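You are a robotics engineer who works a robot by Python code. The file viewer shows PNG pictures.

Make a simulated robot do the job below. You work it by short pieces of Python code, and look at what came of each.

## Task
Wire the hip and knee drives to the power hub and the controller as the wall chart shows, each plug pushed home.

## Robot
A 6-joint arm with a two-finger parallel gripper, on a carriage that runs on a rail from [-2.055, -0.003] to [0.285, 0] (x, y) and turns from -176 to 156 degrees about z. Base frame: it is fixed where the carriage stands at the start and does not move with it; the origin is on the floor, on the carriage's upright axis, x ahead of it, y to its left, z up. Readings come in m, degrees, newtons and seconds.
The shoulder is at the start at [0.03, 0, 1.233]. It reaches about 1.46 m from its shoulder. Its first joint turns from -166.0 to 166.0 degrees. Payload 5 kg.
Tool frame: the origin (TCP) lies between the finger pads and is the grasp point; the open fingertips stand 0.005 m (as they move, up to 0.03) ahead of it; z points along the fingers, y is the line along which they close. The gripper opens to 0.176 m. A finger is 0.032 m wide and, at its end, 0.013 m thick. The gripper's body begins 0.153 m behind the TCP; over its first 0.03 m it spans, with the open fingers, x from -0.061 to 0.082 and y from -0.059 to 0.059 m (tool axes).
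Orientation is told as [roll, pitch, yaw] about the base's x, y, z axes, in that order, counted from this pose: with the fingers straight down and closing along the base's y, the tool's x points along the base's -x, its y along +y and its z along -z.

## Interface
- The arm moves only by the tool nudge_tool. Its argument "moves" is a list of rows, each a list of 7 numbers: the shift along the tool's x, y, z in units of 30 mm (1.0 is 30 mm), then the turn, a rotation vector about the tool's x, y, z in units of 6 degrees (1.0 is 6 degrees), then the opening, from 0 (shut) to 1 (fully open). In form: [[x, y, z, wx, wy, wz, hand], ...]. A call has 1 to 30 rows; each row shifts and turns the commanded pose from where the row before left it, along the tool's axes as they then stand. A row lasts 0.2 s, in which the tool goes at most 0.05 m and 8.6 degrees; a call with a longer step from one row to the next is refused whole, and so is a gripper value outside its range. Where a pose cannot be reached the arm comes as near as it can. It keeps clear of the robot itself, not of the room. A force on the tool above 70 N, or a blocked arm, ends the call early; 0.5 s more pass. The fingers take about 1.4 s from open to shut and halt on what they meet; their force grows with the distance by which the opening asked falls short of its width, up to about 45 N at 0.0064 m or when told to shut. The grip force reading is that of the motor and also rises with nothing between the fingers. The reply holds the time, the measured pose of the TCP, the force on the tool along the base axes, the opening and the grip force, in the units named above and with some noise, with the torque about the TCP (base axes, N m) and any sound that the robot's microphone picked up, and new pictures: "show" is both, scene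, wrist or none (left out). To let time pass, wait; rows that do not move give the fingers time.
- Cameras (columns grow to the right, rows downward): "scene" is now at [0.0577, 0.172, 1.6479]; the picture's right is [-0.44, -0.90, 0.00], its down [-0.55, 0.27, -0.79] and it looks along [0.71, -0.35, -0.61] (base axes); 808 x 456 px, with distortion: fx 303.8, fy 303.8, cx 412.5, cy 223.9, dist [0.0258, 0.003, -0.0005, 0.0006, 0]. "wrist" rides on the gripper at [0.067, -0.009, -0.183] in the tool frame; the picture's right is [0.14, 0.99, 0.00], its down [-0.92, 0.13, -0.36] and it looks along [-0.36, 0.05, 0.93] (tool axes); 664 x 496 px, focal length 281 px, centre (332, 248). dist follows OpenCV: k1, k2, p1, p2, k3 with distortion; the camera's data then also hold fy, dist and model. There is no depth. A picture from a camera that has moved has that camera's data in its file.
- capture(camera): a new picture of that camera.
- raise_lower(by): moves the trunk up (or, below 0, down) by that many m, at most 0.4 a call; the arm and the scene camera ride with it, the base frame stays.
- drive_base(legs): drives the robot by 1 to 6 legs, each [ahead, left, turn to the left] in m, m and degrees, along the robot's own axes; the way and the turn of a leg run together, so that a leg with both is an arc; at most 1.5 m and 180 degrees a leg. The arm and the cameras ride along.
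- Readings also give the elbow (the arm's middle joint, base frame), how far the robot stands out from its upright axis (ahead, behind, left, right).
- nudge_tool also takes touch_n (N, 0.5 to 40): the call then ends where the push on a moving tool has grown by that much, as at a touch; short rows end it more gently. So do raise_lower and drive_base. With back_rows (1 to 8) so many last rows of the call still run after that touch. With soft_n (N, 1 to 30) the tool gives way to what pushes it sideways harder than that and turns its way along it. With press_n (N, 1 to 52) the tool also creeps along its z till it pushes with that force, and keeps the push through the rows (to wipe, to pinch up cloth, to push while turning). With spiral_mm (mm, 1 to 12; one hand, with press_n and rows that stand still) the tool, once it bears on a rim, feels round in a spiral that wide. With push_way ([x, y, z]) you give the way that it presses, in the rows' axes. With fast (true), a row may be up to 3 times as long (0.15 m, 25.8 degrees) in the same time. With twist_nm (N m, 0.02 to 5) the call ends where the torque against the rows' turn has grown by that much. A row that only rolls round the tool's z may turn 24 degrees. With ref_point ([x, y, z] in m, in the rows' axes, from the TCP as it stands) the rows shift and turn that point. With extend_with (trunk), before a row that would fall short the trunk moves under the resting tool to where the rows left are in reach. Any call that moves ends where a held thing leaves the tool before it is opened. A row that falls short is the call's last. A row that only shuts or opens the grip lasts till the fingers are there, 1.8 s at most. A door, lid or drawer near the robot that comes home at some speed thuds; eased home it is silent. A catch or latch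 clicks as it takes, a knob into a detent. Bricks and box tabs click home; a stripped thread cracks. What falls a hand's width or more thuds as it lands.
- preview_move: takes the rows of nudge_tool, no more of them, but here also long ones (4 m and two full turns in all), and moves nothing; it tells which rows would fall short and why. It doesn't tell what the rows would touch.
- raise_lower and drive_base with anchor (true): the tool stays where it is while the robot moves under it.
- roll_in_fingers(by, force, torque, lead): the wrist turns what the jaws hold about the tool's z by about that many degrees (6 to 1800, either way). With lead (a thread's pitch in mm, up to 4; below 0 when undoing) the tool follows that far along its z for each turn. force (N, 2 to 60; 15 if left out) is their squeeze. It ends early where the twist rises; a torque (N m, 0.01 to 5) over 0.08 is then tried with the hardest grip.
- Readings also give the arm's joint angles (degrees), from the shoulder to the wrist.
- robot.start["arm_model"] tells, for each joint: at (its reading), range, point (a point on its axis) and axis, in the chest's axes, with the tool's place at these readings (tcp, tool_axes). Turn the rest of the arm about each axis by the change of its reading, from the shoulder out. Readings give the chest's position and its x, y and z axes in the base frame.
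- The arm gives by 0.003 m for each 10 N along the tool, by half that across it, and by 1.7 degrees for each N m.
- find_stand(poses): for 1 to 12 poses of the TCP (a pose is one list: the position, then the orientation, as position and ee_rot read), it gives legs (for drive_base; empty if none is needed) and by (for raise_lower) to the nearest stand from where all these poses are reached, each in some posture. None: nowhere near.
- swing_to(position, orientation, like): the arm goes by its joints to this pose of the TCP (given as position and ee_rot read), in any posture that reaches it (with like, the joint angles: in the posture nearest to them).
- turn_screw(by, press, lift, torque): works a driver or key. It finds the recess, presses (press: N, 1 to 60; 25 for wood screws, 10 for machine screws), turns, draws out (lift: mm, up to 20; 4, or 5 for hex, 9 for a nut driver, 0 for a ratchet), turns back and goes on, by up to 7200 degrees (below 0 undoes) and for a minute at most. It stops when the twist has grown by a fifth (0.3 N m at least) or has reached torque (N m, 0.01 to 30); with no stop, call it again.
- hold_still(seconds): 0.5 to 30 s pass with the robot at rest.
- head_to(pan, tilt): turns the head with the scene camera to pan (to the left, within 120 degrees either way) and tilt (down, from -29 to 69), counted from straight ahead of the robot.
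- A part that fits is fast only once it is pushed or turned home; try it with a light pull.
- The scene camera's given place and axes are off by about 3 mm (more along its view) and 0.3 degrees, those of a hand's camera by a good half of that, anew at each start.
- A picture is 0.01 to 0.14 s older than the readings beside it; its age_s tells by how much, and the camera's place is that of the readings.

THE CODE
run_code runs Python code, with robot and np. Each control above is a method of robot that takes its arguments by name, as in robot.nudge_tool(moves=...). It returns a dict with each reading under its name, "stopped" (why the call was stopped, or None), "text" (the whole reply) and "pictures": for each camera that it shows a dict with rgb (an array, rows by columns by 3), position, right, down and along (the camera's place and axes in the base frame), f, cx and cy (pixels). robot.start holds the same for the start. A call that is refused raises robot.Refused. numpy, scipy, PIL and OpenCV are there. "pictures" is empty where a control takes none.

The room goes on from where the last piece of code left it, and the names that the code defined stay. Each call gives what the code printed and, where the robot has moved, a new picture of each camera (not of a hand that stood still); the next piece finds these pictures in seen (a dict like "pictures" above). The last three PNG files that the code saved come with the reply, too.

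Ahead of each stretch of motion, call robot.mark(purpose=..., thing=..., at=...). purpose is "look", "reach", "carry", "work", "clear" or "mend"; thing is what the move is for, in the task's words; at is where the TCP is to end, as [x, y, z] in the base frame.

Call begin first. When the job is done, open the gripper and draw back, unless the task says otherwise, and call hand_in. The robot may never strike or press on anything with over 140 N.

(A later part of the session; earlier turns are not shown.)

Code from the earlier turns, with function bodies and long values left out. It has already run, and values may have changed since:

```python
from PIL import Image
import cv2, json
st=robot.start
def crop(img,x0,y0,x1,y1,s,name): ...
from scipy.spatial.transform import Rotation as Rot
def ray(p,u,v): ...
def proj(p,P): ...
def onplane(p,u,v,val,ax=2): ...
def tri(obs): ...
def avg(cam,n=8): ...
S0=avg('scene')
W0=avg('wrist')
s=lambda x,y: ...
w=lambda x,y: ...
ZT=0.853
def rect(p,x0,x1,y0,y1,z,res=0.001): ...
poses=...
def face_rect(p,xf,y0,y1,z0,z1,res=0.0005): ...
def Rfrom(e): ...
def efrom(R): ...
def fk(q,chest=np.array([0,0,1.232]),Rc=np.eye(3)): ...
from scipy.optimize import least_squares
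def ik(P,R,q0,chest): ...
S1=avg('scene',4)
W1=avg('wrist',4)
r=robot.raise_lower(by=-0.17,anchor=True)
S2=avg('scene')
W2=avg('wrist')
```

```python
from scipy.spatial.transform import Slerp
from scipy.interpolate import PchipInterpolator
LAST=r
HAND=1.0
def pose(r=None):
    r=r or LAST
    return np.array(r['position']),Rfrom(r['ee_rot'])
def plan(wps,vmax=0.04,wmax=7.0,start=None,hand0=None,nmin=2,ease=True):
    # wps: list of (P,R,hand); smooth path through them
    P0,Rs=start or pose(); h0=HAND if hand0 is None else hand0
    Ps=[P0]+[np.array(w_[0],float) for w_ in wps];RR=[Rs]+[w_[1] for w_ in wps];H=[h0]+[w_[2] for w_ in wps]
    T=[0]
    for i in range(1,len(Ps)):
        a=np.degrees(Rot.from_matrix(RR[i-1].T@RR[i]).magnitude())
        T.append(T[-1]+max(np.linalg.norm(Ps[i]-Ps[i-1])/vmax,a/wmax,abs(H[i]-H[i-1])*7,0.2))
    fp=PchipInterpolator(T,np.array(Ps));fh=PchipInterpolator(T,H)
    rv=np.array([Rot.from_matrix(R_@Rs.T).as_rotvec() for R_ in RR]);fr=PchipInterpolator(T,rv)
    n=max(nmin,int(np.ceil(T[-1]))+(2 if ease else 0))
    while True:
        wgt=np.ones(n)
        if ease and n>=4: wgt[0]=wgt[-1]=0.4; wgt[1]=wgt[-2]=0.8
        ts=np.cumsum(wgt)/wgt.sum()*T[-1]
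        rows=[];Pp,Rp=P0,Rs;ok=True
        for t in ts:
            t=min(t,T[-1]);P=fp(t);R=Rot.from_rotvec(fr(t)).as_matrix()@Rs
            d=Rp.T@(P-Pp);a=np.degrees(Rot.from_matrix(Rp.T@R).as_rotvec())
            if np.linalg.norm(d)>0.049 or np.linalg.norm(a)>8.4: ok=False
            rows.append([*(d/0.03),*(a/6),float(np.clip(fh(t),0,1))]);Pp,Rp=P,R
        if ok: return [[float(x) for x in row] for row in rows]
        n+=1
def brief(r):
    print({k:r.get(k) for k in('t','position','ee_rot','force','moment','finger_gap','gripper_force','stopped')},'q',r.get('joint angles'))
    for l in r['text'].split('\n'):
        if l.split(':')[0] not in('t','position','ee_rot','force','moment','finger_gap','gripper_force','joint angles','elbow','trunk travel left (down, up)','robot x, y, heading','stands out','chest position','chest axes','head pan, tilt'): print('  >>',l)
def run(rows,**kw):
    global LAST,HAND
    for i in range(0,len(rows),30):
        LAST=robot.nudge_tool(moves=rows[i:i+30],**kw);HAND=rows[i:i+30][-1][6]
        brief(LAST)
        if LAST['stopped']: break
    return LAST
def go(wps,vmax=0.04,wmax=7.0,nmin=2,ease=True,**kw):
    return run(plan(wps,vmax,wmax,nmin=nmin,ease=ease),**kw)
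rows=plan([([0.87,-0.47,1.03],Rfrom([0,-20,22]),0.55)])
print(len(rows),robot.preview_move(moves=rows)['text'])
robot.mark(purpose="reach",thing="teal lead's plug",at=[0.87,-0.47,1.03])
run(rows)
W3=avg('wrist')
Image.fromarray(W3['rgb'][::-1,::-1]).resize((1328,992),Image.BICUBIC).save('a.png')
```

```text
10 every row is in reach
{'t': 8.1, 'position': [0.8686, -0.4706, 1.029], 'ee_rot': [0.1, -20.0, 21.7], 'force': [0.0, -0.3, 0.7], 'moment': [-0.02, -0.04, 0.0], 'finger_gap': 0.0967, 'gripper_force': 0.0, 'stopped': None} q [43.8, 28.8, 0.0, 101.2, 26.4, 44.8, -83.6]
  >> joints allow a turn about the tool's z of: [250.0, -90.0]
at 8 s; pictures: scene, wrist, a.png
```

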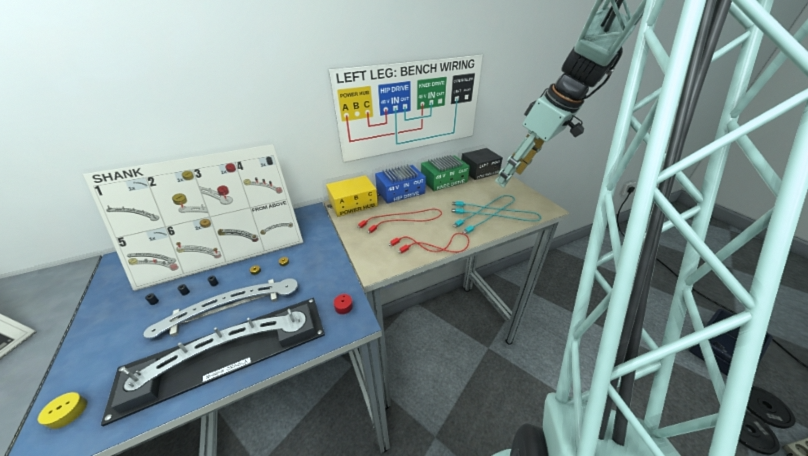

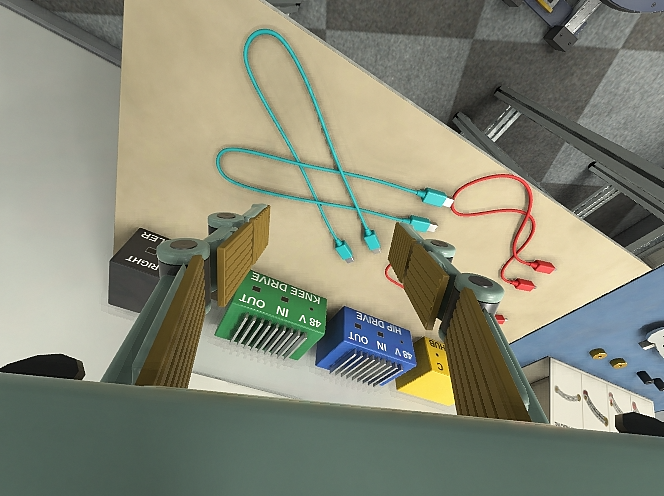

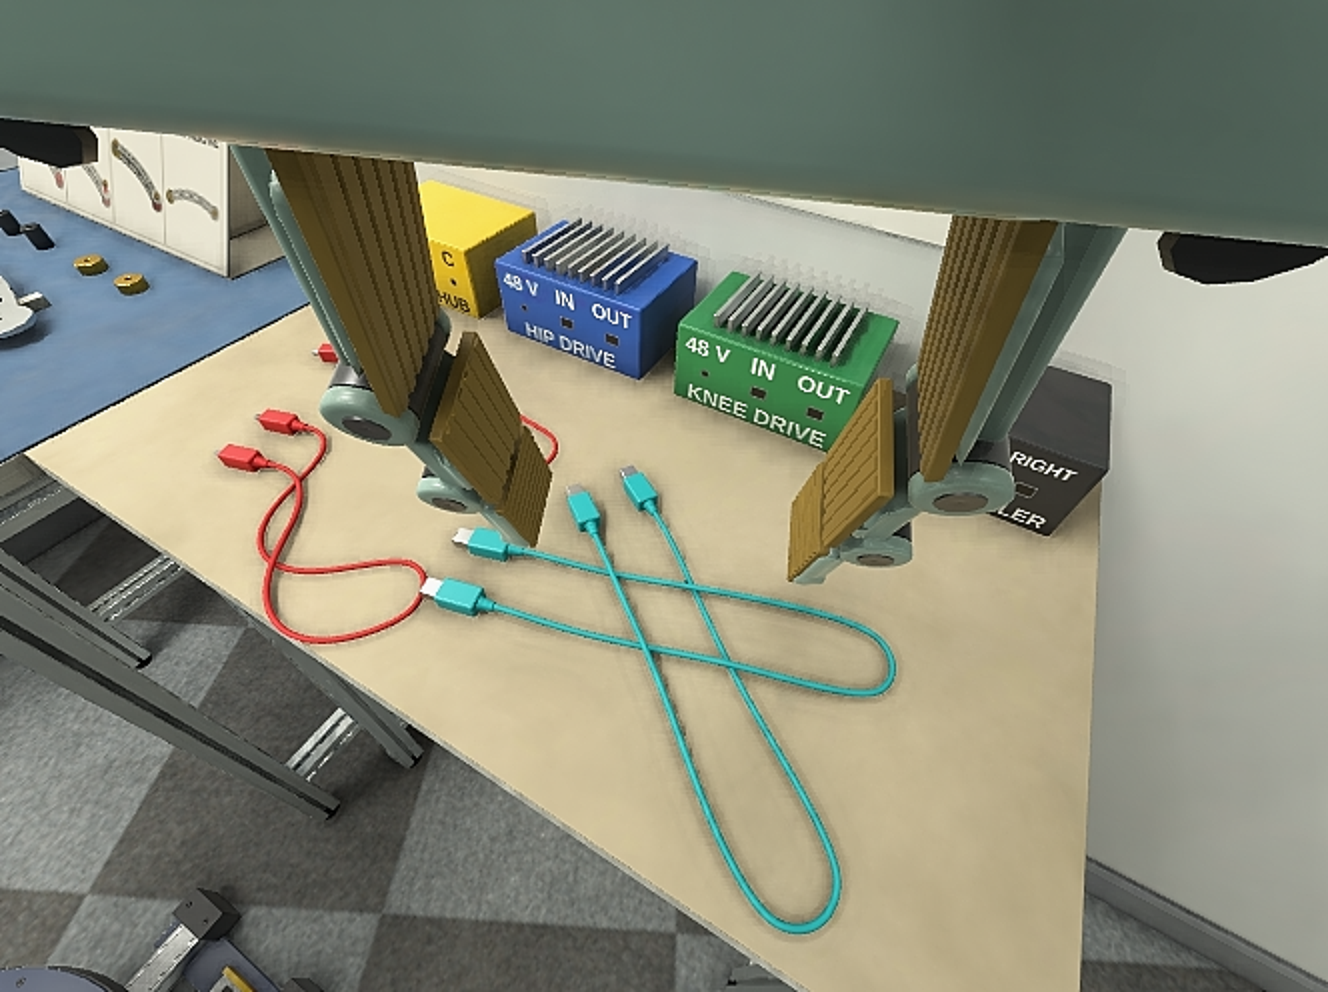

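```python
def cropf(img,x0,y0,x1,y1,s,name,gamma=1.0):
    # flipped (upright) view; x0.. are in flipped pixel coordinates
    im=img[::-1,::-1][y0:y1,x0:x1]
    if gamma!=1: im=(255*(im/255.)**gamma).astype(np.uint8)
    Image.fromarray(np.ascontiguousarray(im)).resize(((x1-x0)*s,(y1-y0)*s),Image.LANCZOS).save(name)
cropf(W3['rgb'],205,220,385,345,7,'a.png')
cropf(W3['rgb'],240,120,440,230,7,'b.png')
```

```text
at 8 s; pictures: a.png, b.png
```

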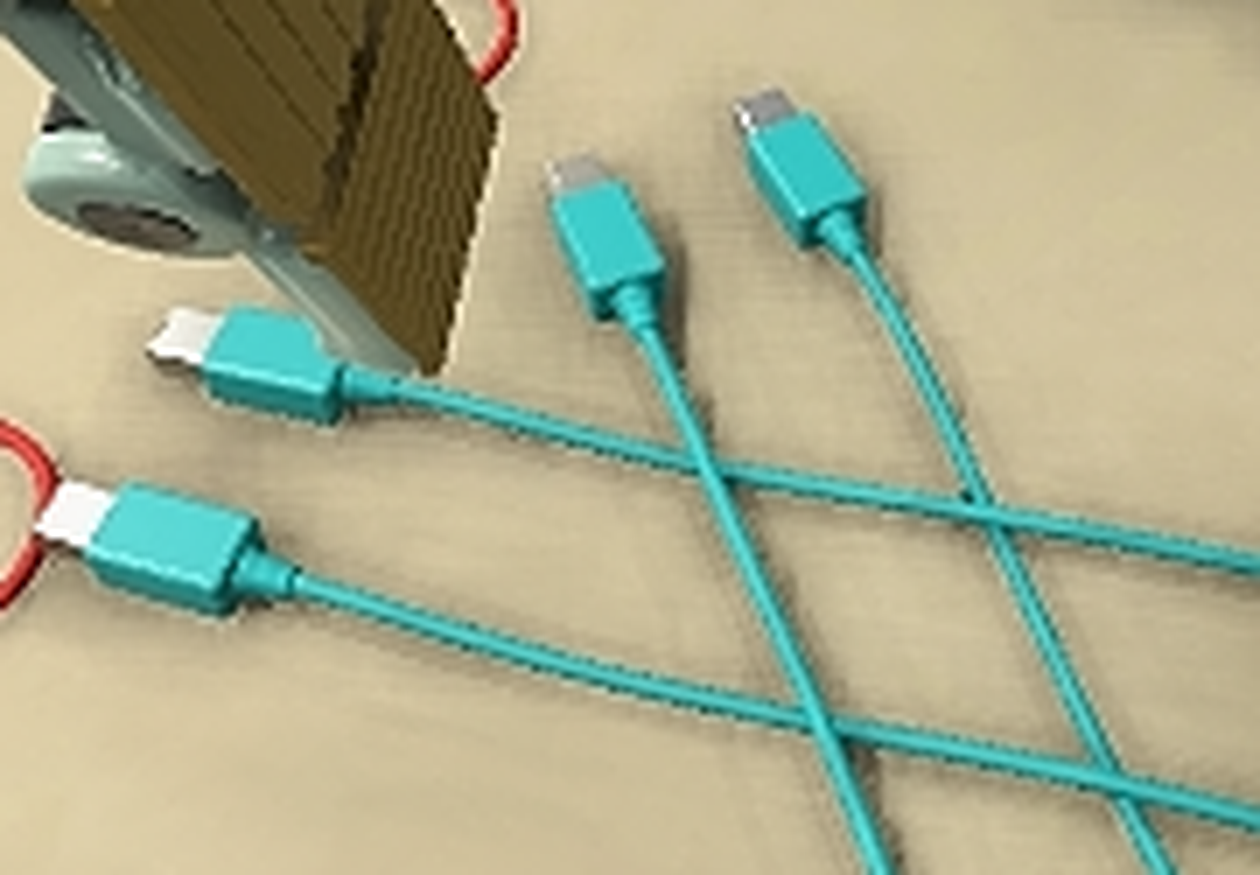

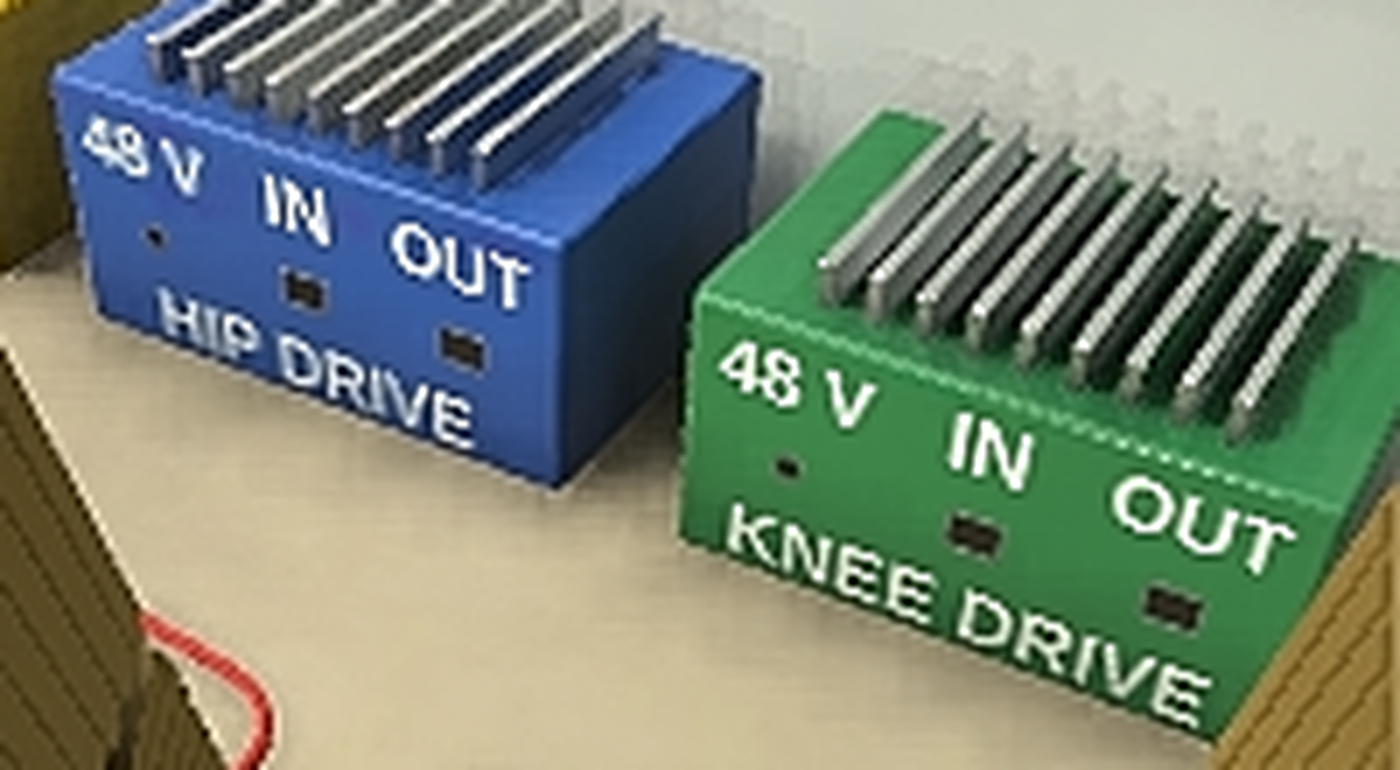

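```python
def F(p,x0,y0,s): return lambda X,Y:(p,664-(x0+X/s),496-(y0+Y/s))
def N(p,x0,y0,s): return lambda X,Y:(p,x0+X/s,y0+Y/s)
a3=F(W3,205,220,7);a2=N(W2,325,250,7);a0=N(W0,320,335,8);b3=F(W3,240,120,7)
print('crossings')
print(tri([a3(712,468),a2(738,532),a0(705,492)]))
print(tri([a3(990,515),a2(552,567),a0(525,525)]))
print(tri([a3(820,722),a2(613,414),a0(573,385)]))
print(tri([a3(1112,778),a2(437,446),a0(408,417)]))
print('t1b top corners')
for A,B in [((550,200),(922,668)),((622,178),(880,703)),((665,262),(830,655)),((592,287),(872,620))]:
    print(tri([a3(*A),a2(*B)]))
print('t1a top corners')
for A,B in [((748,135),(803,757)),((812,110),(765,790)),((866,192),(712,745)),((802,218),(750,715))]:
    print(tri([a3(*A),a2(*B)]))
for z in (0.850,0.853):
  print('box bottoms',z,[onplane(*b3(*q),z) for q in [(100,318),(555,490),(682,541),(1212,745)]])
crop(W2['rgb'],280,230,400,290,8,'a.png')
crop(W2['rgb'],285,375,535,425,6,'b.png')
```

```text
crossings
(array([ 0.9328, -0.4029,  0.8465]), [0.0012773615625912952, 0.0016228905457767637, 0.0011422473014536536])
(array([ 0.9508, -0.4551,  0.8485]), [0.0008122666503958537, 0.001154666741379086, 0.0008040353738111967])
(array([ 0.8976, -0.4496,  0.8461]), [0.0013946040694582473, 0.0013822296119742146, 0.0016027413828320876])
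(array([ 0.9125, -0.4984,  0.8502]), [0.0012713976674055467, 0.0013389711983060777, 0.00162312617121427])
t1b top corners
(array([ 0.9866, -0.322 ,  0.8282]), [0.0008006075974333897, 0.0008006075974333623])
(array([ 0.9907, -0.3404,  0.8426]), [0.0008569943854817917, 0.0008569943854821935])
(array([ 0.971 , -0.3648,  0.8483]), [0.0014009314534924916, 0.0014009314534926566])
(array([ 0.963 , -0.3505,  0.8392]), [0.0014609791424915774, 0.0014609791424915219])
t1a top corners
(array([ 1.0186, -0.3561,  0.8393]), [0.0014967341472713939, 0.0014967341472711553])
(array([ 1.0278, -0.3681,  0.8459]), [0.0015470649780218294, 0.0015470649780217477])
(array([ 1.0024, -0.3964,  0.8583]), [0.0018101400584658554, 0.0018101400584661065])
(array([ 0.9891, -0.3882,  0.8584]), [0.0016077865479991666, 0.001607786547998804])
box bottoms 0.85 [array([ 1.1252, -0.1523,  0.85  ]), array([ 1.1271, -0.3064,  0.85  ]), array([ 1.1265, -0.3459,  0.85  ]), array([ 1.1272, -0.4922,  0.85  ])]
box bottoms 0.853 [array([ 1.1218, -0.1557,  0.853 ]), array([ 1.1237, -0.3084,  0.853 ]), array([ 1.1231, -0.3475,  0.853 ]), array([ 1.1238, -0.4925,  0.853 ])]
at 8 s; pictures: a.png, b.png
```

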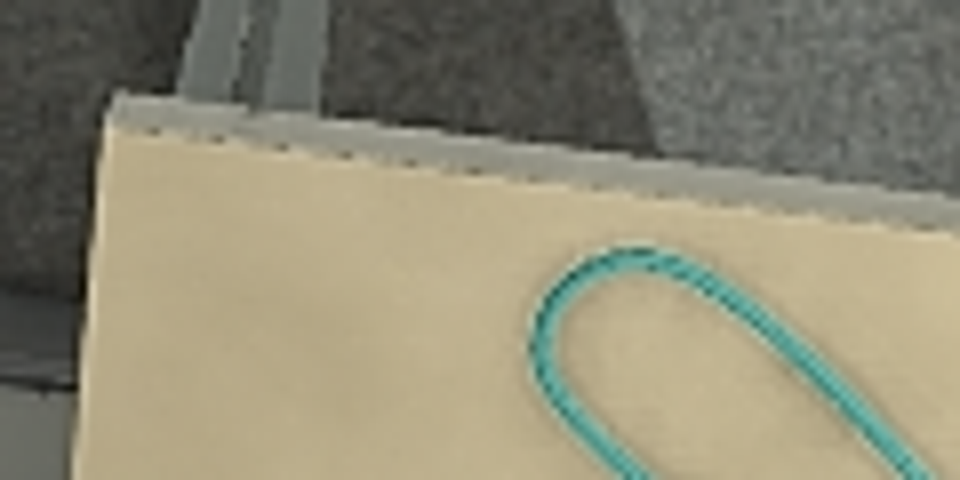

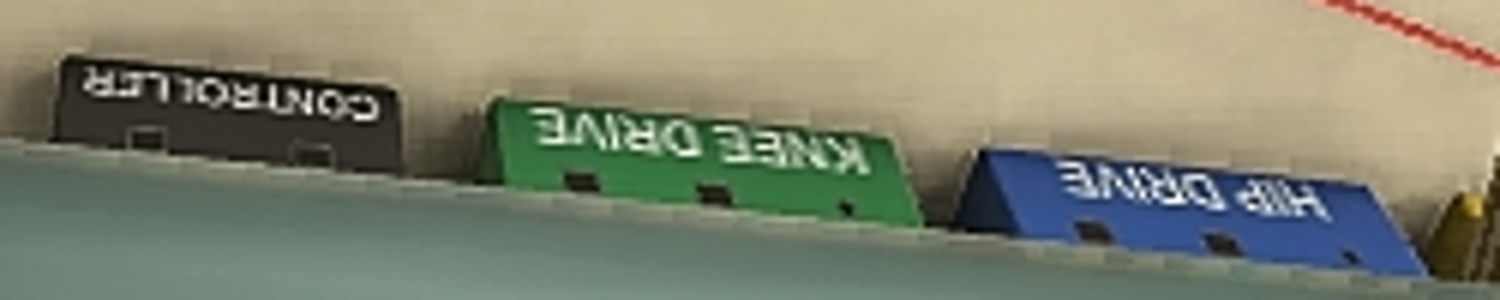

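```python
def totool(p,r):
    P,R=pose(r);q=dict(p)
    q['position']=R.T@(p['position']-P)
    for k in('right','down','along'): q[k]=R.T@p[k]
    return q
R3=LAST
T3=totool(W3,R3);print({k:T3[k] for k in('position','right','down','along')})
T0=totool(W0,st);print({k:T0[k] for k in('position','right','down','along')})
for q in [(432,377),(497,120),(315,250)]:
    _,u,v=a3(*q);print(onplane(T3,u,v,0.0967/2,1),onplane(T3,u,v,0.016,0),onplane(T3,u,v,-0.016,0))
for u,v in [(820/4,180+100/4),(826/4,180+272/4),(690/4,180+160/4),(698/4,180+370/4)]:
    print(onplane(T0,u,v,-0.1763/2,1))
for u,v in [(420+152/4,220+75/4),(420+100/4,220+230/4),(420+275/4,220+170/4),(420+213/4,220+350/4)]:
    print(onplane(T0,u,v,0.1763/2,1))
crop(S2['rgb'],320,140,510,225,7,'a.png')
crop(S2['rgb'],340,185,580,300,6,'b.png')
cropf(W3['rgb'],380,180,570,300,7,'c.png')
```

```text
{'position': array([ 0.0674, -0.0093, -0.1834]), 'right': array([ 0.1393,  0.9902, -0.0019]), 'down': array([-0.9226,  0.129 , -0.3637]), 'along': array([-0.3599,  0.0525,  0.9316])}
{'position': array([ 0.0679, -0.0086, -0.1825]), 'right': array([ 0.1364,  0.9906, -0.0006]), 'down': array([-0.9226,  0.1269, -0.3643]), 'along': array([-0.3608,  0.0503,  0.9313])}
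[0.0158 0.0484 0.0219] [0.016  0.0482 0.0212] [-0.016   0.0839  0.1485]
[-0.0157  0.0484  0.0239] [ 0.016   0.0263 -0.0552] [-0.016   0.0485  0.0246]
[ 0.0173  0.0484 -0.023 ] [ 0.016   0.0499 -0.0187] [-0.016   0.0867  0.0838]
[ 0.0144 -0.0882  0.0057]
[-0.0175 -0.0882  0.0062]
[ 0.0155 -0.0882 -0.0359]
[-0.0154 -0.0882 -0.0378]
[0.0149 0.0882 0.0034]
[-0.0163  0.0882  0.0042]
[ 0.0152  0.0882 -0.0379]
[-0.014   0.0882 -0.0391]
at 8 s; pictures: a.png, b.png, c.png
```

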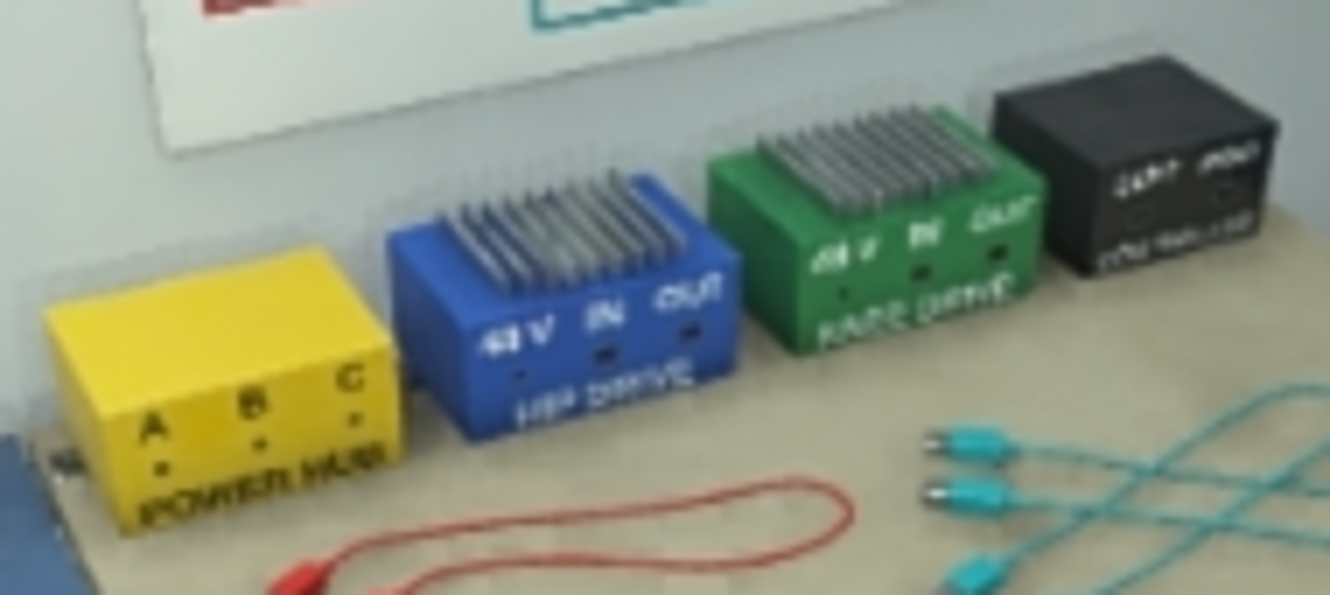

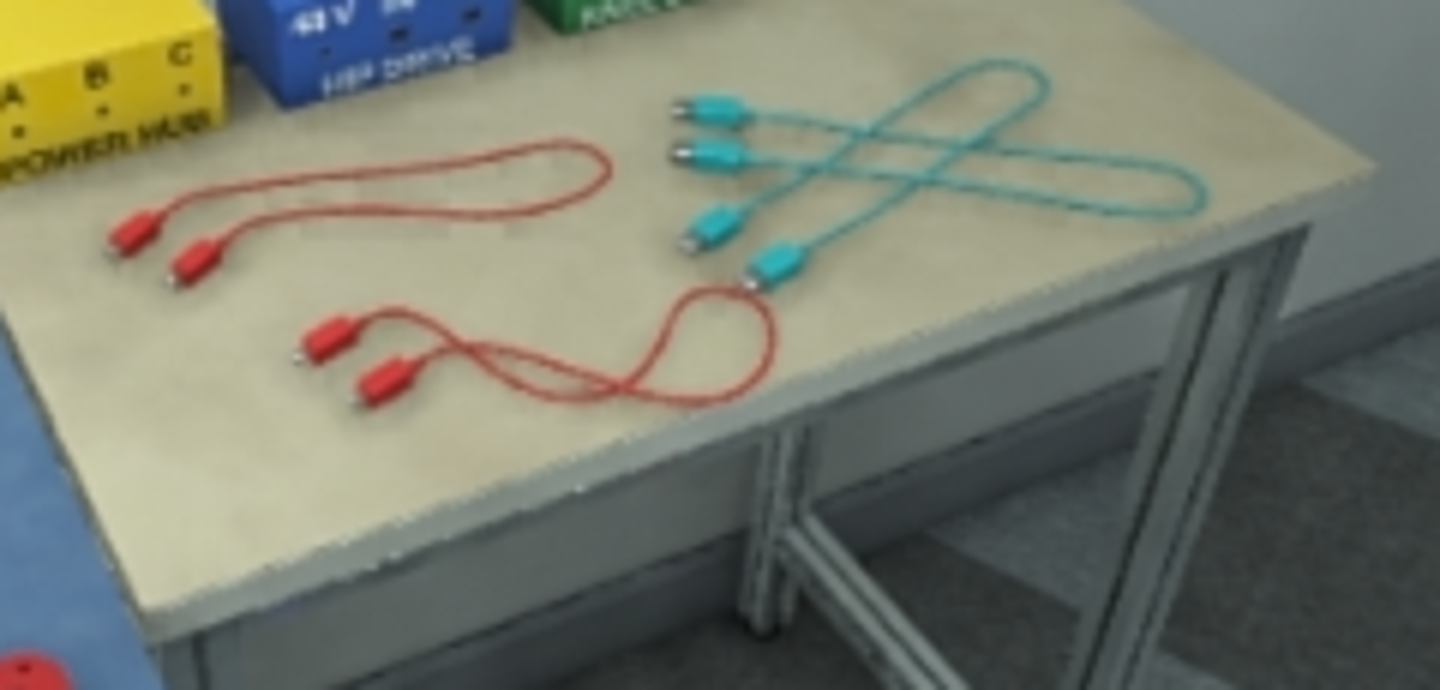

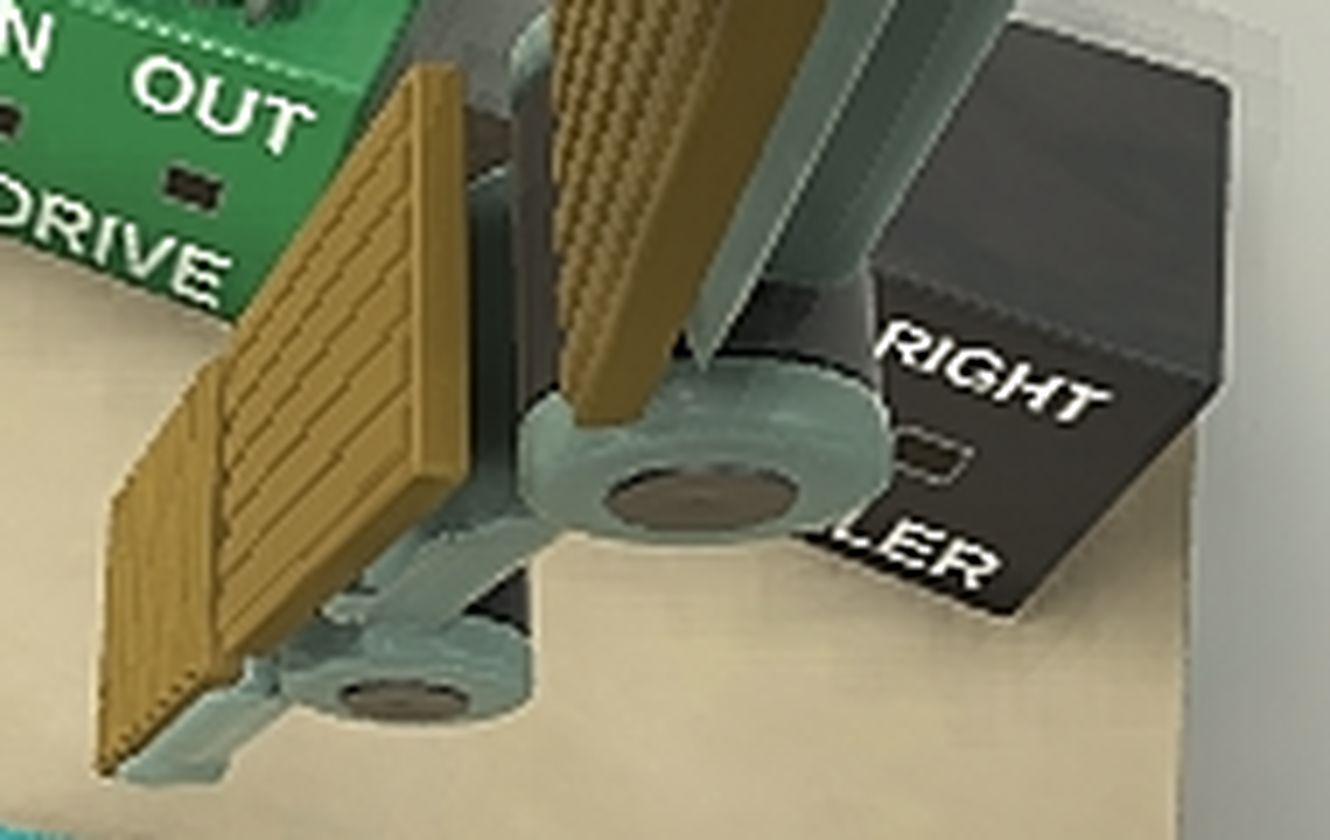

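```python
for p in (S0,S1,S2): p['cam']=0
for p in (W0,W1,W2,W3): p['cam']=1
sa=N(S2,320,140,7);sb=N(S2,340,185,6);wb=N(W2,285,375,6);c3=F(W3,380,180,7);wc=N(W2,280,230,8)
s=N(S0,310,150,5);w=N(W0,270,300,4)
OBS={
'h48':[sa(520,374),b3(156,237),wb(1351,258)],
'hIN':[sa(606,354),b3(303,290),wb(1222,245),s(392,260)],
'hOUT':[sa(689,332),b3(462,348),wb(1093,233),s(441,247)],
'k48':[sa(843,293),b3(788,467),wb(847,209)],
'kIN':[sa(921,272),b3(973,535),wb(714,195),s(582,209)],
'kOUT':[sa(996,253),b3(1172,607),wb(582,183),s(627,197)],
'cL':[sa(1141,215),wb(313,155)],
'cR':[sa(1224,194),c3(927,454),wb(147,140)],
'b_bl':[sa(473,441),b3(100,318),wb(1367,186),s(311,311)],
'b_br':[sa(737,372),b3(555,490),wb(983,148),s(470,270)],
'g_bl':[sa(799,355),b3(682,541),wb(897,139),s(507,258)],
'c_br':[sa(1258,232),c3(1012,617),wb(65,56),s(794,180)],
'corner':[sb(1378,166),wc(107,128),w(62,130),s(1046,352)],
'X1':[a3(712,468),a2(738,532),a0(705,492),sb(820,166),s(678,356)],
'X2':[a3(990,515),a2(552,567),a0(525,525),sb(868,131),s(713,326)],
'X3':[a3(820,722),a2(613,414),a0(573,385),sb(920,180),s(742,362)],
'X4':[a3(1112,778),a2(437,446),a0(408,417),sb(975,143),s(778,335)],
}
def corr(p,c):
    # c: rotvec(3, camera axes), shift(3, camera axes), focal scale
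    q=dict(p);B=np.stack([p['right'],p['down'],p['along']],1)
    U,_,Vt=np.linalg.svd(B);B=U@Vt
    B2=B@Rot.from_rotvec(c[:3]).as_matrix()
    q['right'],q['down'],q['along']=B2.T;q['position']=p['position']+B@c[3:6]
    q['f']=p['f']*(1+c[6])
    if 'fy' in p:q['fy']=p['fy']*(1+c[6])
    return q
def BA(OBS,extra=None,fs=0.002,verbose=True):
    names=list(OBS);X0=np.array([tri(OBS[n])[0] for n in names])
    sig=np.array([[.005]*3+[.003,.003,.005,fs],[.003]*3+[.0017,.0017,.0025,fs]])
    def f(x):
        C=x[:14].reshape(2,7);X=x[14:].reshape(-1,3);res=[(C/sig).ravel()];cache={}
        for n,P in zip(names,X):
            for p,u,v in OBS[n]:
                if id(p) not in cache: cache[id(p)]=corr(p,C[p['cam']])
                res.append((proj(cache[id(p)],P)[0]-[u,v])/0.5)
        if extra: res.append(extra(dict(zip(names,X)),C))
        return np.concatenate(res)
    s_=least_squares(f,np.r_[np.zeros(14),X0.ravel()],x_scale=0.003,loss='soft_l1',f_scale=2)
    C=s_.x[:14].reshape(2,7);X=dict(zip(names,s_.x[14:].reshape(-1,3)))
    if verbose:
        print('rms',np.sqrt(np.mean(s_.fun[14:]**2))*.5);print(np.degrees(C[:,:3]),C[:,3:]*1000)
        for n in names: print(n,X[n],[np.round(proj(corr(p,C[p['cam']]),X[n])[0]-[u,v],1).tolist() for p,u,v in OBS[n]])
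    return C,X
C,X=BA(OBS)
```

```text
rms 0.3015609619075621
[[-0.2882 -0.0549  0.0534]
 [-0.2301  0.1118  0.0808]] [[-1.5998  1.089  -3.3874 -0.5819]
 [ 0.3474  0.7786 -1.7948  0.016 ]]
h48 [ 1.1258 -0.1768  0.8885] [[0.0, 0.1], [0.1, 0.1], [-0.1, -0.0]]
hIN [ 1.1262 -0.2263  0.888 ] [[0.0, -0.1], [-0.1, -0.1], [0.1, 0.0], [-0.1, 0.0]]
hOUT [ 1.1277 -0.2758  0.887 ] [[-0.1, -0.0], [-0.0, -0.0], [0.0, -0.0], [0.0, -0.0]]
k48 [ 1.1277 -0.371   0.8872] [[-0.0, -0.2], [0.2, 0.1], [-0.3, -0.1]]
kIN [ 1.1274 -0.4212  0.8873] [[-0.0, -0.0], [0.1, 0.0], [-0.1, 0.0], [0.0, 0.1]]
kOUT [ 1.1281 -0.471   0.8871] [[-0.1, -0.1], [0.2, 0.1], [-0.2, -0.1], [0.2, -0.0]]
cL [ 1.1271 -0.5707  0.8875] [[-0.0, -0.0], [-0.0, -0.0]]
cR [ 1.1278 -0.6319  0.8876] [[0.2, -0.2], [0.2, 0.0], [-0.3, -0.0]]
b_bl [ 1.1271 -0.1486  0.8537] [[-0.1, 0.2], [0.1, 0.5], [-0.3, -0.1], [0.4, 0.4]]
b_br [ 1.1272 -0.3049  0.8538] [[-0.2, 0.0], [-0.1, 0.1], [0.1, -0.2], [0.2, -0.1]]
g_bl [ 1.1257 -0.3433  0.8552] [[-0.1, 0.0], [0.6, 0.7], [-1.1, -0.3], [0.4, 0.2]]
c_br [ 1.1286 -0.6658  0.8538] [[0.3, -0.2], [0.2, 0.1], [-0.3, -0.0], [-0.0, 0.0]]
corner [ 0.7938 -0.7009  0.8496] [[-0.1, 0.3], [-0.1, 0.0], [0.1, 0.3], [0.5, 0.4]]
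X1 [ 0.9292 -0.4043  0.8569] [[-0.3, -0.7], [0.1, 0.3], [0.5, 0.1], [0.2, 0.2], [-1.1, -0.4]]
X2 [ 0.9492 -0.4548  0.8557] [[-0.1, 0.1], [0.4, 0.1], [-0.3, -0.4], [0.5, -0.2], [-0.5, 0.3]]
X3 [ 0.8952 -0.4495  0.8554] [[-0.7, -0.5], [0.4, 0.4], [0.9, 0.0], [0.1, 0.0], [-0.7, 0.2]]
X4 [ 0.9102 -0.4984  0.8587] [[0.0, -0.3], [0.5, 0.2], [-0.7, -0.0], [-0.4, -0.4], [-0.2, 0.0]]
at 8 s; pictures: none, as the robot has not moved
```

```python
cw=lambda p:corr(p,C[1])
cs=lambda p:corr(p,C[0])
def op(o,z): return onplane(corr(o[0],C[o[0]['cam']]),o[1],o[2],z)
for nm,cs_ in dict(t1b=[(550,200),(622,178),(665,262),(592,287)],t1a=[(748,135),(812,110),(866,192),(802,218)],t2b=[(82,548),(125,482),(258,517),(215,585)]).items():
    Q=np.array([op(a3(*q),0.866) for q in cs_]);a=(Q[0]+Q[1]-Q[2]-Q[3])/2
    print(nm,Q.mean(0),'len',np.linalg.norm(a),'w',np.linalg.norm(Q[0]-Q[1]),np.linalg.norm(Q[2]-Q[3]),'yaw',np.degrees(np.arctan2(a[1],a[0])))
```

```text
t1b [ 0.9632 -0.3565  0.866 ] len 0.025480035175620665 w 0.016033901324531582 0.015927889306549748 yaw 54.88938709386256
t1a [ 1.0013 -0.3821  0.866 ] len 0.02665221270234434 w 0.01598464190932911 0.015541306747725902 yaw 56.82678808938482
t2b [ 0.8627 -0.33    0.866 ] len 0.02655074790243356 w 0.014770464357444337 0.015007470208221293 yaw 104.18635610099435
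at 8 s; pictures: none, as the robot has not moved
```

```python
TILT=15
def grasp_pose(Pc,yaw,z=0.8876,back=0.012,tilt=None):
    a=np.array([np.cos(np.radians(yaw)),np.sin(np.radians(yaw)),0])
    P=np.array([Pc[0],Pc[1],z])-back*a
    return P,Rfrom([0,-(tilt or TILT),yaw])
Pg,Rg=grasp_pose([0.9632,-0.3565],55.5)
Pp=Pg-0.05*Rg[:,2]
robot.mark(purpose="reach",thing="teal lead's plug",at=Pg.tolist())
go([(Pp,Rg,0.034/0.1763)])
W4=avg('wrist');W4['cam']=1;R4=LAST
cropf(W4['rgb'],260,200,400,320,8,'a.png')
```

```text
{'t': 9.9, 'position': [0.9489, -0.3776, 0.9365], 'ee_rot': [0.1, -14.8, 55.5], 'force': [0.0, 0.1, 0.5], 'moment': [0.01, 0.0, -0.01], 'finger_gap': 0.0346, 'gripper_force': 0.0, 'stopped': None} q [33.6, 38.0, 0.0, 95.3, 19.9, 48.5, -102.7]
  >> joints allow a turn about the tool's z of: [270.0, -70.0]
at 10 s; pictures: scene, wrist, a.png
```

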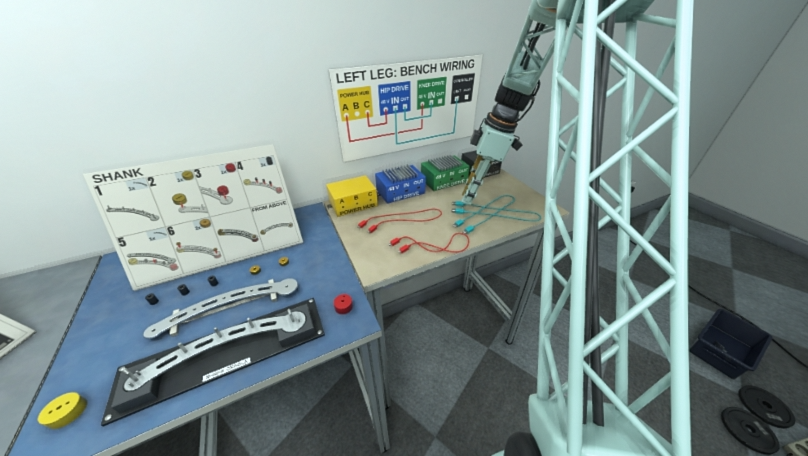

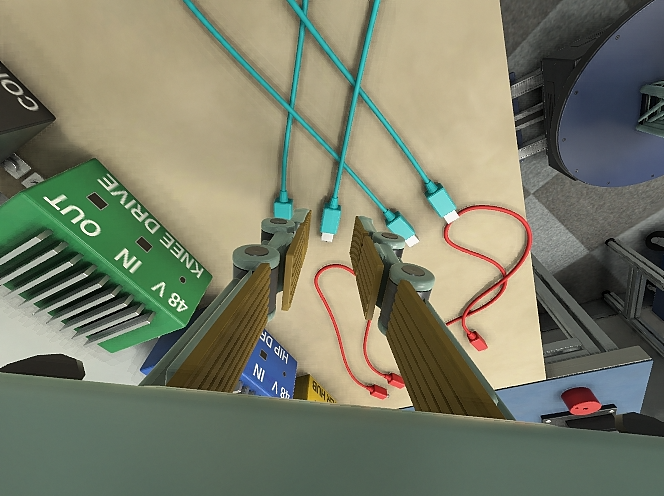

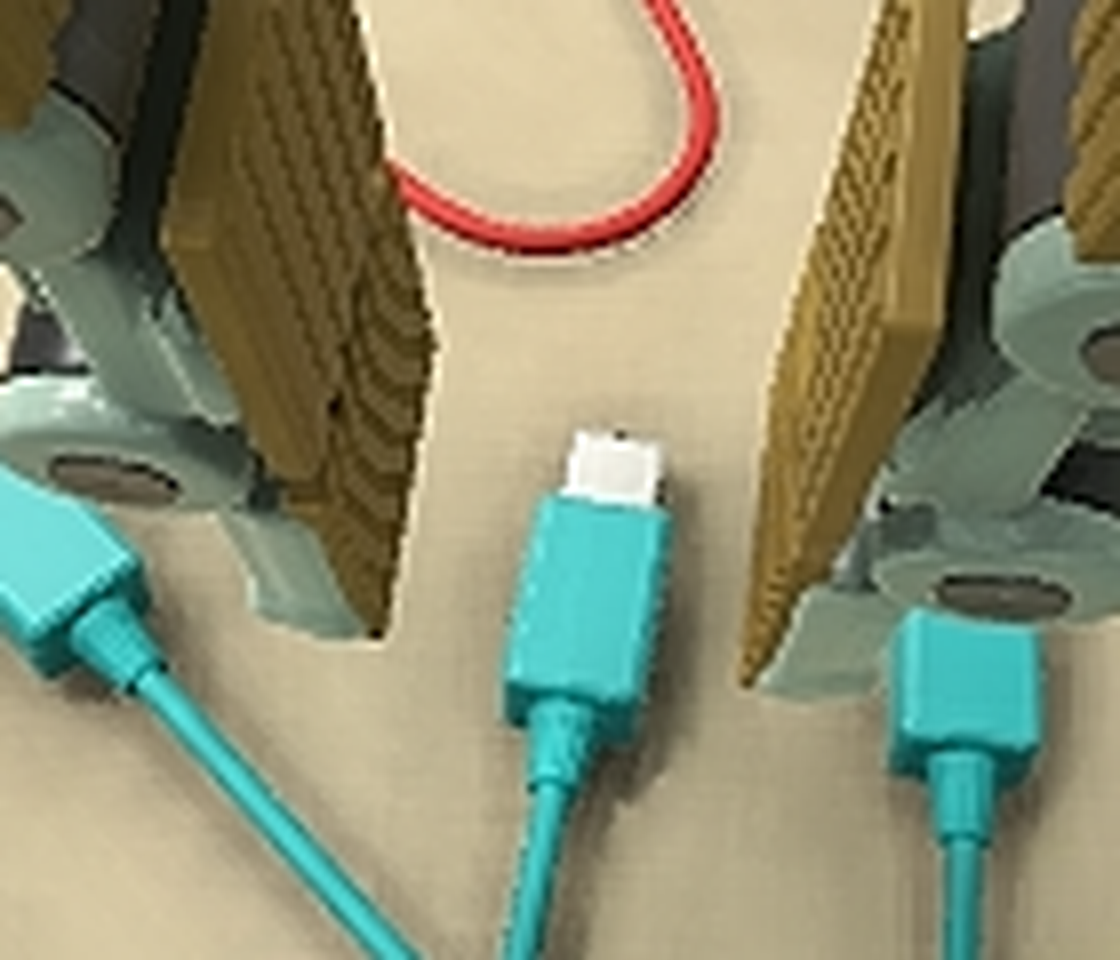

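```python
from scipy.spatial import ConvexHull
def sdist(pts,Q):
    h=pts[ConvexHull(pts).vertices];a=h;b=np.roll(h,-1,0);e=b-a
    d=Q[:,None,:]-a[None];t=np.clip((d*e).sum(2)/(e*e).sum(1),0,1)
    dist=np.linalg.norm(d-t[...,None]*e,axis=2).min(1)
    inside=((e[None,:,0]*d[...,1]-e[None,:,1]*d[...,0])>=0).all(1)
    return np.where(inside,-dist,dist)
def boxpts(x0,x1,w_,h_): return np.array([[x,y,z] for x in(x0,x1) for y in(-w_/2,w_/2) for z in(-h_/2,h_/2)])
ang=np.linspace(0,2*np.pi,12,endpoint=False)
def ring(x,r_): return np.stack([np.full(12,x),r_*np.cos(ang),r_*np.sin(ang)],1)
def Rplug(q): return Rot.from_euler('xyz',q[3:6],degrees=True).as_matrix()
def soft(rgb,col):
    a=rgb.astype(float)
    if col=='t': v=(a[...,1]-a[...,0])/(a[...,1]+a[...,0]+1); return np.clip((v+0.03)/0.33,0,1)
    v=(a[...,0]-a[...,1])/(a[...,1]+a[...,0]+1); return np.clip((v-0.05)/0.42,0,1)
def sil(p,q,D,Q):
    L,Wd,H,rb,bl,r0,r1=D[:7];R=Rplug(q)
    dep=(q[:3]-p['position'])@p['along']
    d1=sdist(proj(p,boxpts(-L/2+rb,L/2-rb,Wd-2*rb,H-2*rb)@R.T+q[:3]),Q)-rb*p['f']/dep
    d2=sdist(proj(p,np.r_[ring(-L/2,r0),ring(-L/2-bl,r1)]@R.T+q[:3]),Q)
    return np.minimum(d1,d2)
def window(p,q,D,col,m=3.0):
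    c=proj(p,q[:3])[0];n=int(0.035*p['f']/((q[:3]-p['position'])@p['along']))+4
    U,V=np.meshgrid(np.arange(int(c[0])-n,int(c[0])+n),np.arange(int(c[1])-n,int(c[1])+n))
    ok=(U>=0)&(V>=0)&(U<p['rgb'].shape[1])&(V<p['rgb'].shape[0]);U=U[ok];V=V[ok]
    Q=np.stack([U+.5,V+.5],1);d=sil(p,q,D,Q)
    e=proj(p,np.array([[-D[0]/2-D[4]-0.002,0,0]])@Rplug(q).T+q[:3])[0]
    k=(abs(d)<m)&(np.linalg.norm(Q-e,axis=1)>0.006*p['f']/((q[:3]-p['position'])@p['along']))
    return Q[k],soft(p['rgb'],col)[V[k],U[k]]
def overlay(p,q,D,name=None,s=10,n=None,extra=None):
    c=proj(p,q[:3])[0];n=n or int(0.035*p['f']/((q[:3]-p['position'])@p['along']))+4
    x0,y0=int(c[0])-n,int(c[1])-n
    s=max(1,int(640/(2*n)))
    pad=np.pad(p['rgb'],((200,200),(200,200),(0,0)))
    im=np.array(Image.fromarray(pad[y0+200:y0+200+2*n,x0+200:x0+200+2*n]).resize((2*n*s,2*n*s),Image.LANCZOS))
    R=Rplug(q)
    def drawbox(B,colr):
        uv=(proj(p,B@R.T+q[:3])-[x0,y0])*s
        for i in range(8):
            for b in(1,2,4):
                if not i&b: cv2.line(im,tuple(np.round(uv[i]*16-8).astype(int)),tuple(np.round(uv[i|b]*16-8).astype(int)),colr,1,cv2.LINE_AA,4)
    drawbox(boxpts(-D[0]/2,D[0]/2,D[1],D[2]),(0,0,0))
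    if len(D)>7: drawbox(boxpts(D[0]/2,D[0]/2+D[7],D[8],D[9]),(255,0,255))
    if extra is not None:
        for uv in (proj(p,extra)-[x0,y0])*s: cv2.circle(im,tuple(np.round(uv).astype(int)),3,(255,255,0),-1)
    im=cv2.resize(np.ascontiguousarray(im[::-1,::-1] if p['cam']==1 else im),(640,640))
    if name: Image.fromarray(im).save(name)
    return im
DT=np.array([0.028,0.017,0.013,0.001,0.012,0.004,0.003,0.011,0.012,0.007])
qs={'t1b':np.array([0.9632,-0.3565,0.8595,0,0,55.5]),'t2b':np.array([0.8627,-0.33,0.8595,0,0,104]),'t1a':np.array([1.0013,-0.3821,0.8595,0,0,57])}
views={'t1b':[W2,W3,W4],'t2b':[W0,W3,W4],'t1a':[W2,W3]}
names=list(qs)
for it in range(3):
    data=[(i,cw(p))+window(cw(p),qs[n],DT,'t',3.5-it*.5) for i,n in enumerate(names) for p in views[n]]
    def f(x):
        D=np.r_[x[:7]/1000,DT[7:]];res=[(x[3]-1)/0.2,(x[4]-12)/0.5]
        res=[np.array(res)]
        for i,p,Q,m in data:
            q=x[7+6*i:13+6*i]*[.001,.001,.001,1,1,1]
            res.append(np.clip(0.5-sil(p,q,D,Q)/1.4,0,1)-m)
        return np.concatenate(res)
    x0=np.r_[DT[:7]*1000,np.concatenate([qs[n]*[1000,1000,1000,1,1,1] for n in names])]
    s_=least_squares(f,x0,diff_step=None,loss='soft_l1',f_scale=0.3,x_scale=1.0)
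    DT[:7]=s_.x[:7]/1000
    for i,n in enumerate(names): qs[n]=s_.x[7+6*i:13+6*i]*[.001,.001,.001,1,1,1]
    print(DT*1000,qs,np.sqrt(np.mean(s_.fun**2)))
Image.fromarray(np.hstack([overlay(cw(p),qs['t1b'],DT) for p in views['t1b']])).save('a.png')
Image.fromarray(np.hstack([overlay(cw(p),qs['t2b'],DT) for p in views['t2b']])).save('b.png')
T4=totool(cw(W4),R4);a4=F(W4,260,200,8)
for q in [(385,640),(437,345),(743,686),(772,380)]:
    _,u,v=a4(*q);print(onplane(T4,u,v,0.016,0),onplane(T4,u,v,-0.016,0))
```

```text
[26.662  17.0505 12.1087  1.0246 12.      6.0728  2.6998 11.     12.
  7.    ] {'t1b': array([ 0.9611, -0.3582,  0.8639, -0.251 , -0.2637, 53.8975]), 't2b': array([  0.8627,  -0.3294,   0.8598,  -0.9922,  -0.5472, 103.3914]), 't1a': array([ 0.9991, -0.3832,  0.8637, -0.3385, -4.7451, 59.5499])} 0.09078098247956515
[26.6432 17.047  12.1141  1.0238 12.      6.3611  2.3436 11.     12.
  7.    ] {'t1b': array([ 0.9611, -0.3582,  0.864 , -0.1953,  0.539 , 53.7342]), 't2b': array([  0.8627,  -0.3294,   0.8598,  -1.0021,  -0.742 , 103.4684]), 't1a': array([ 0.999 , -0.3832,  0.8638, -0.3411, -4.8375, 59.569 ])} 0.09472170920758026
[26.6448 17.0469 12.1173  1.0239 12.      6.3704  2.3347 11.     12.
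  7.    ] {'t1b': array([ 0.9611, -0.3582,  0.864 , -0.1983,  0.5903, 53.7522]), 't2b': array([  0.8627,  -0.3294,   0.8598,  -0.9915,  -0.7142, 103.4754]), 't1a': array([ 0.999 , -0.3832,  0.8638, -0.3416, -4.8297, 59.5675])} 0.10091998794492228
[0.016  0.0176 0.0217] [-0.016   0.0337  0.1489]
[ 0.016   0.008  -0.0542] [-0.016   0.0181  0.026 ]
[ 0.016  -0.0162  0.0209] [-0.016  -0.021   0.1476]
[ 0.016  -0.0129 -0.0554] [-0.016  -0.0157  0.024 ]
at 10 s; pictures: a.png, b.png
```

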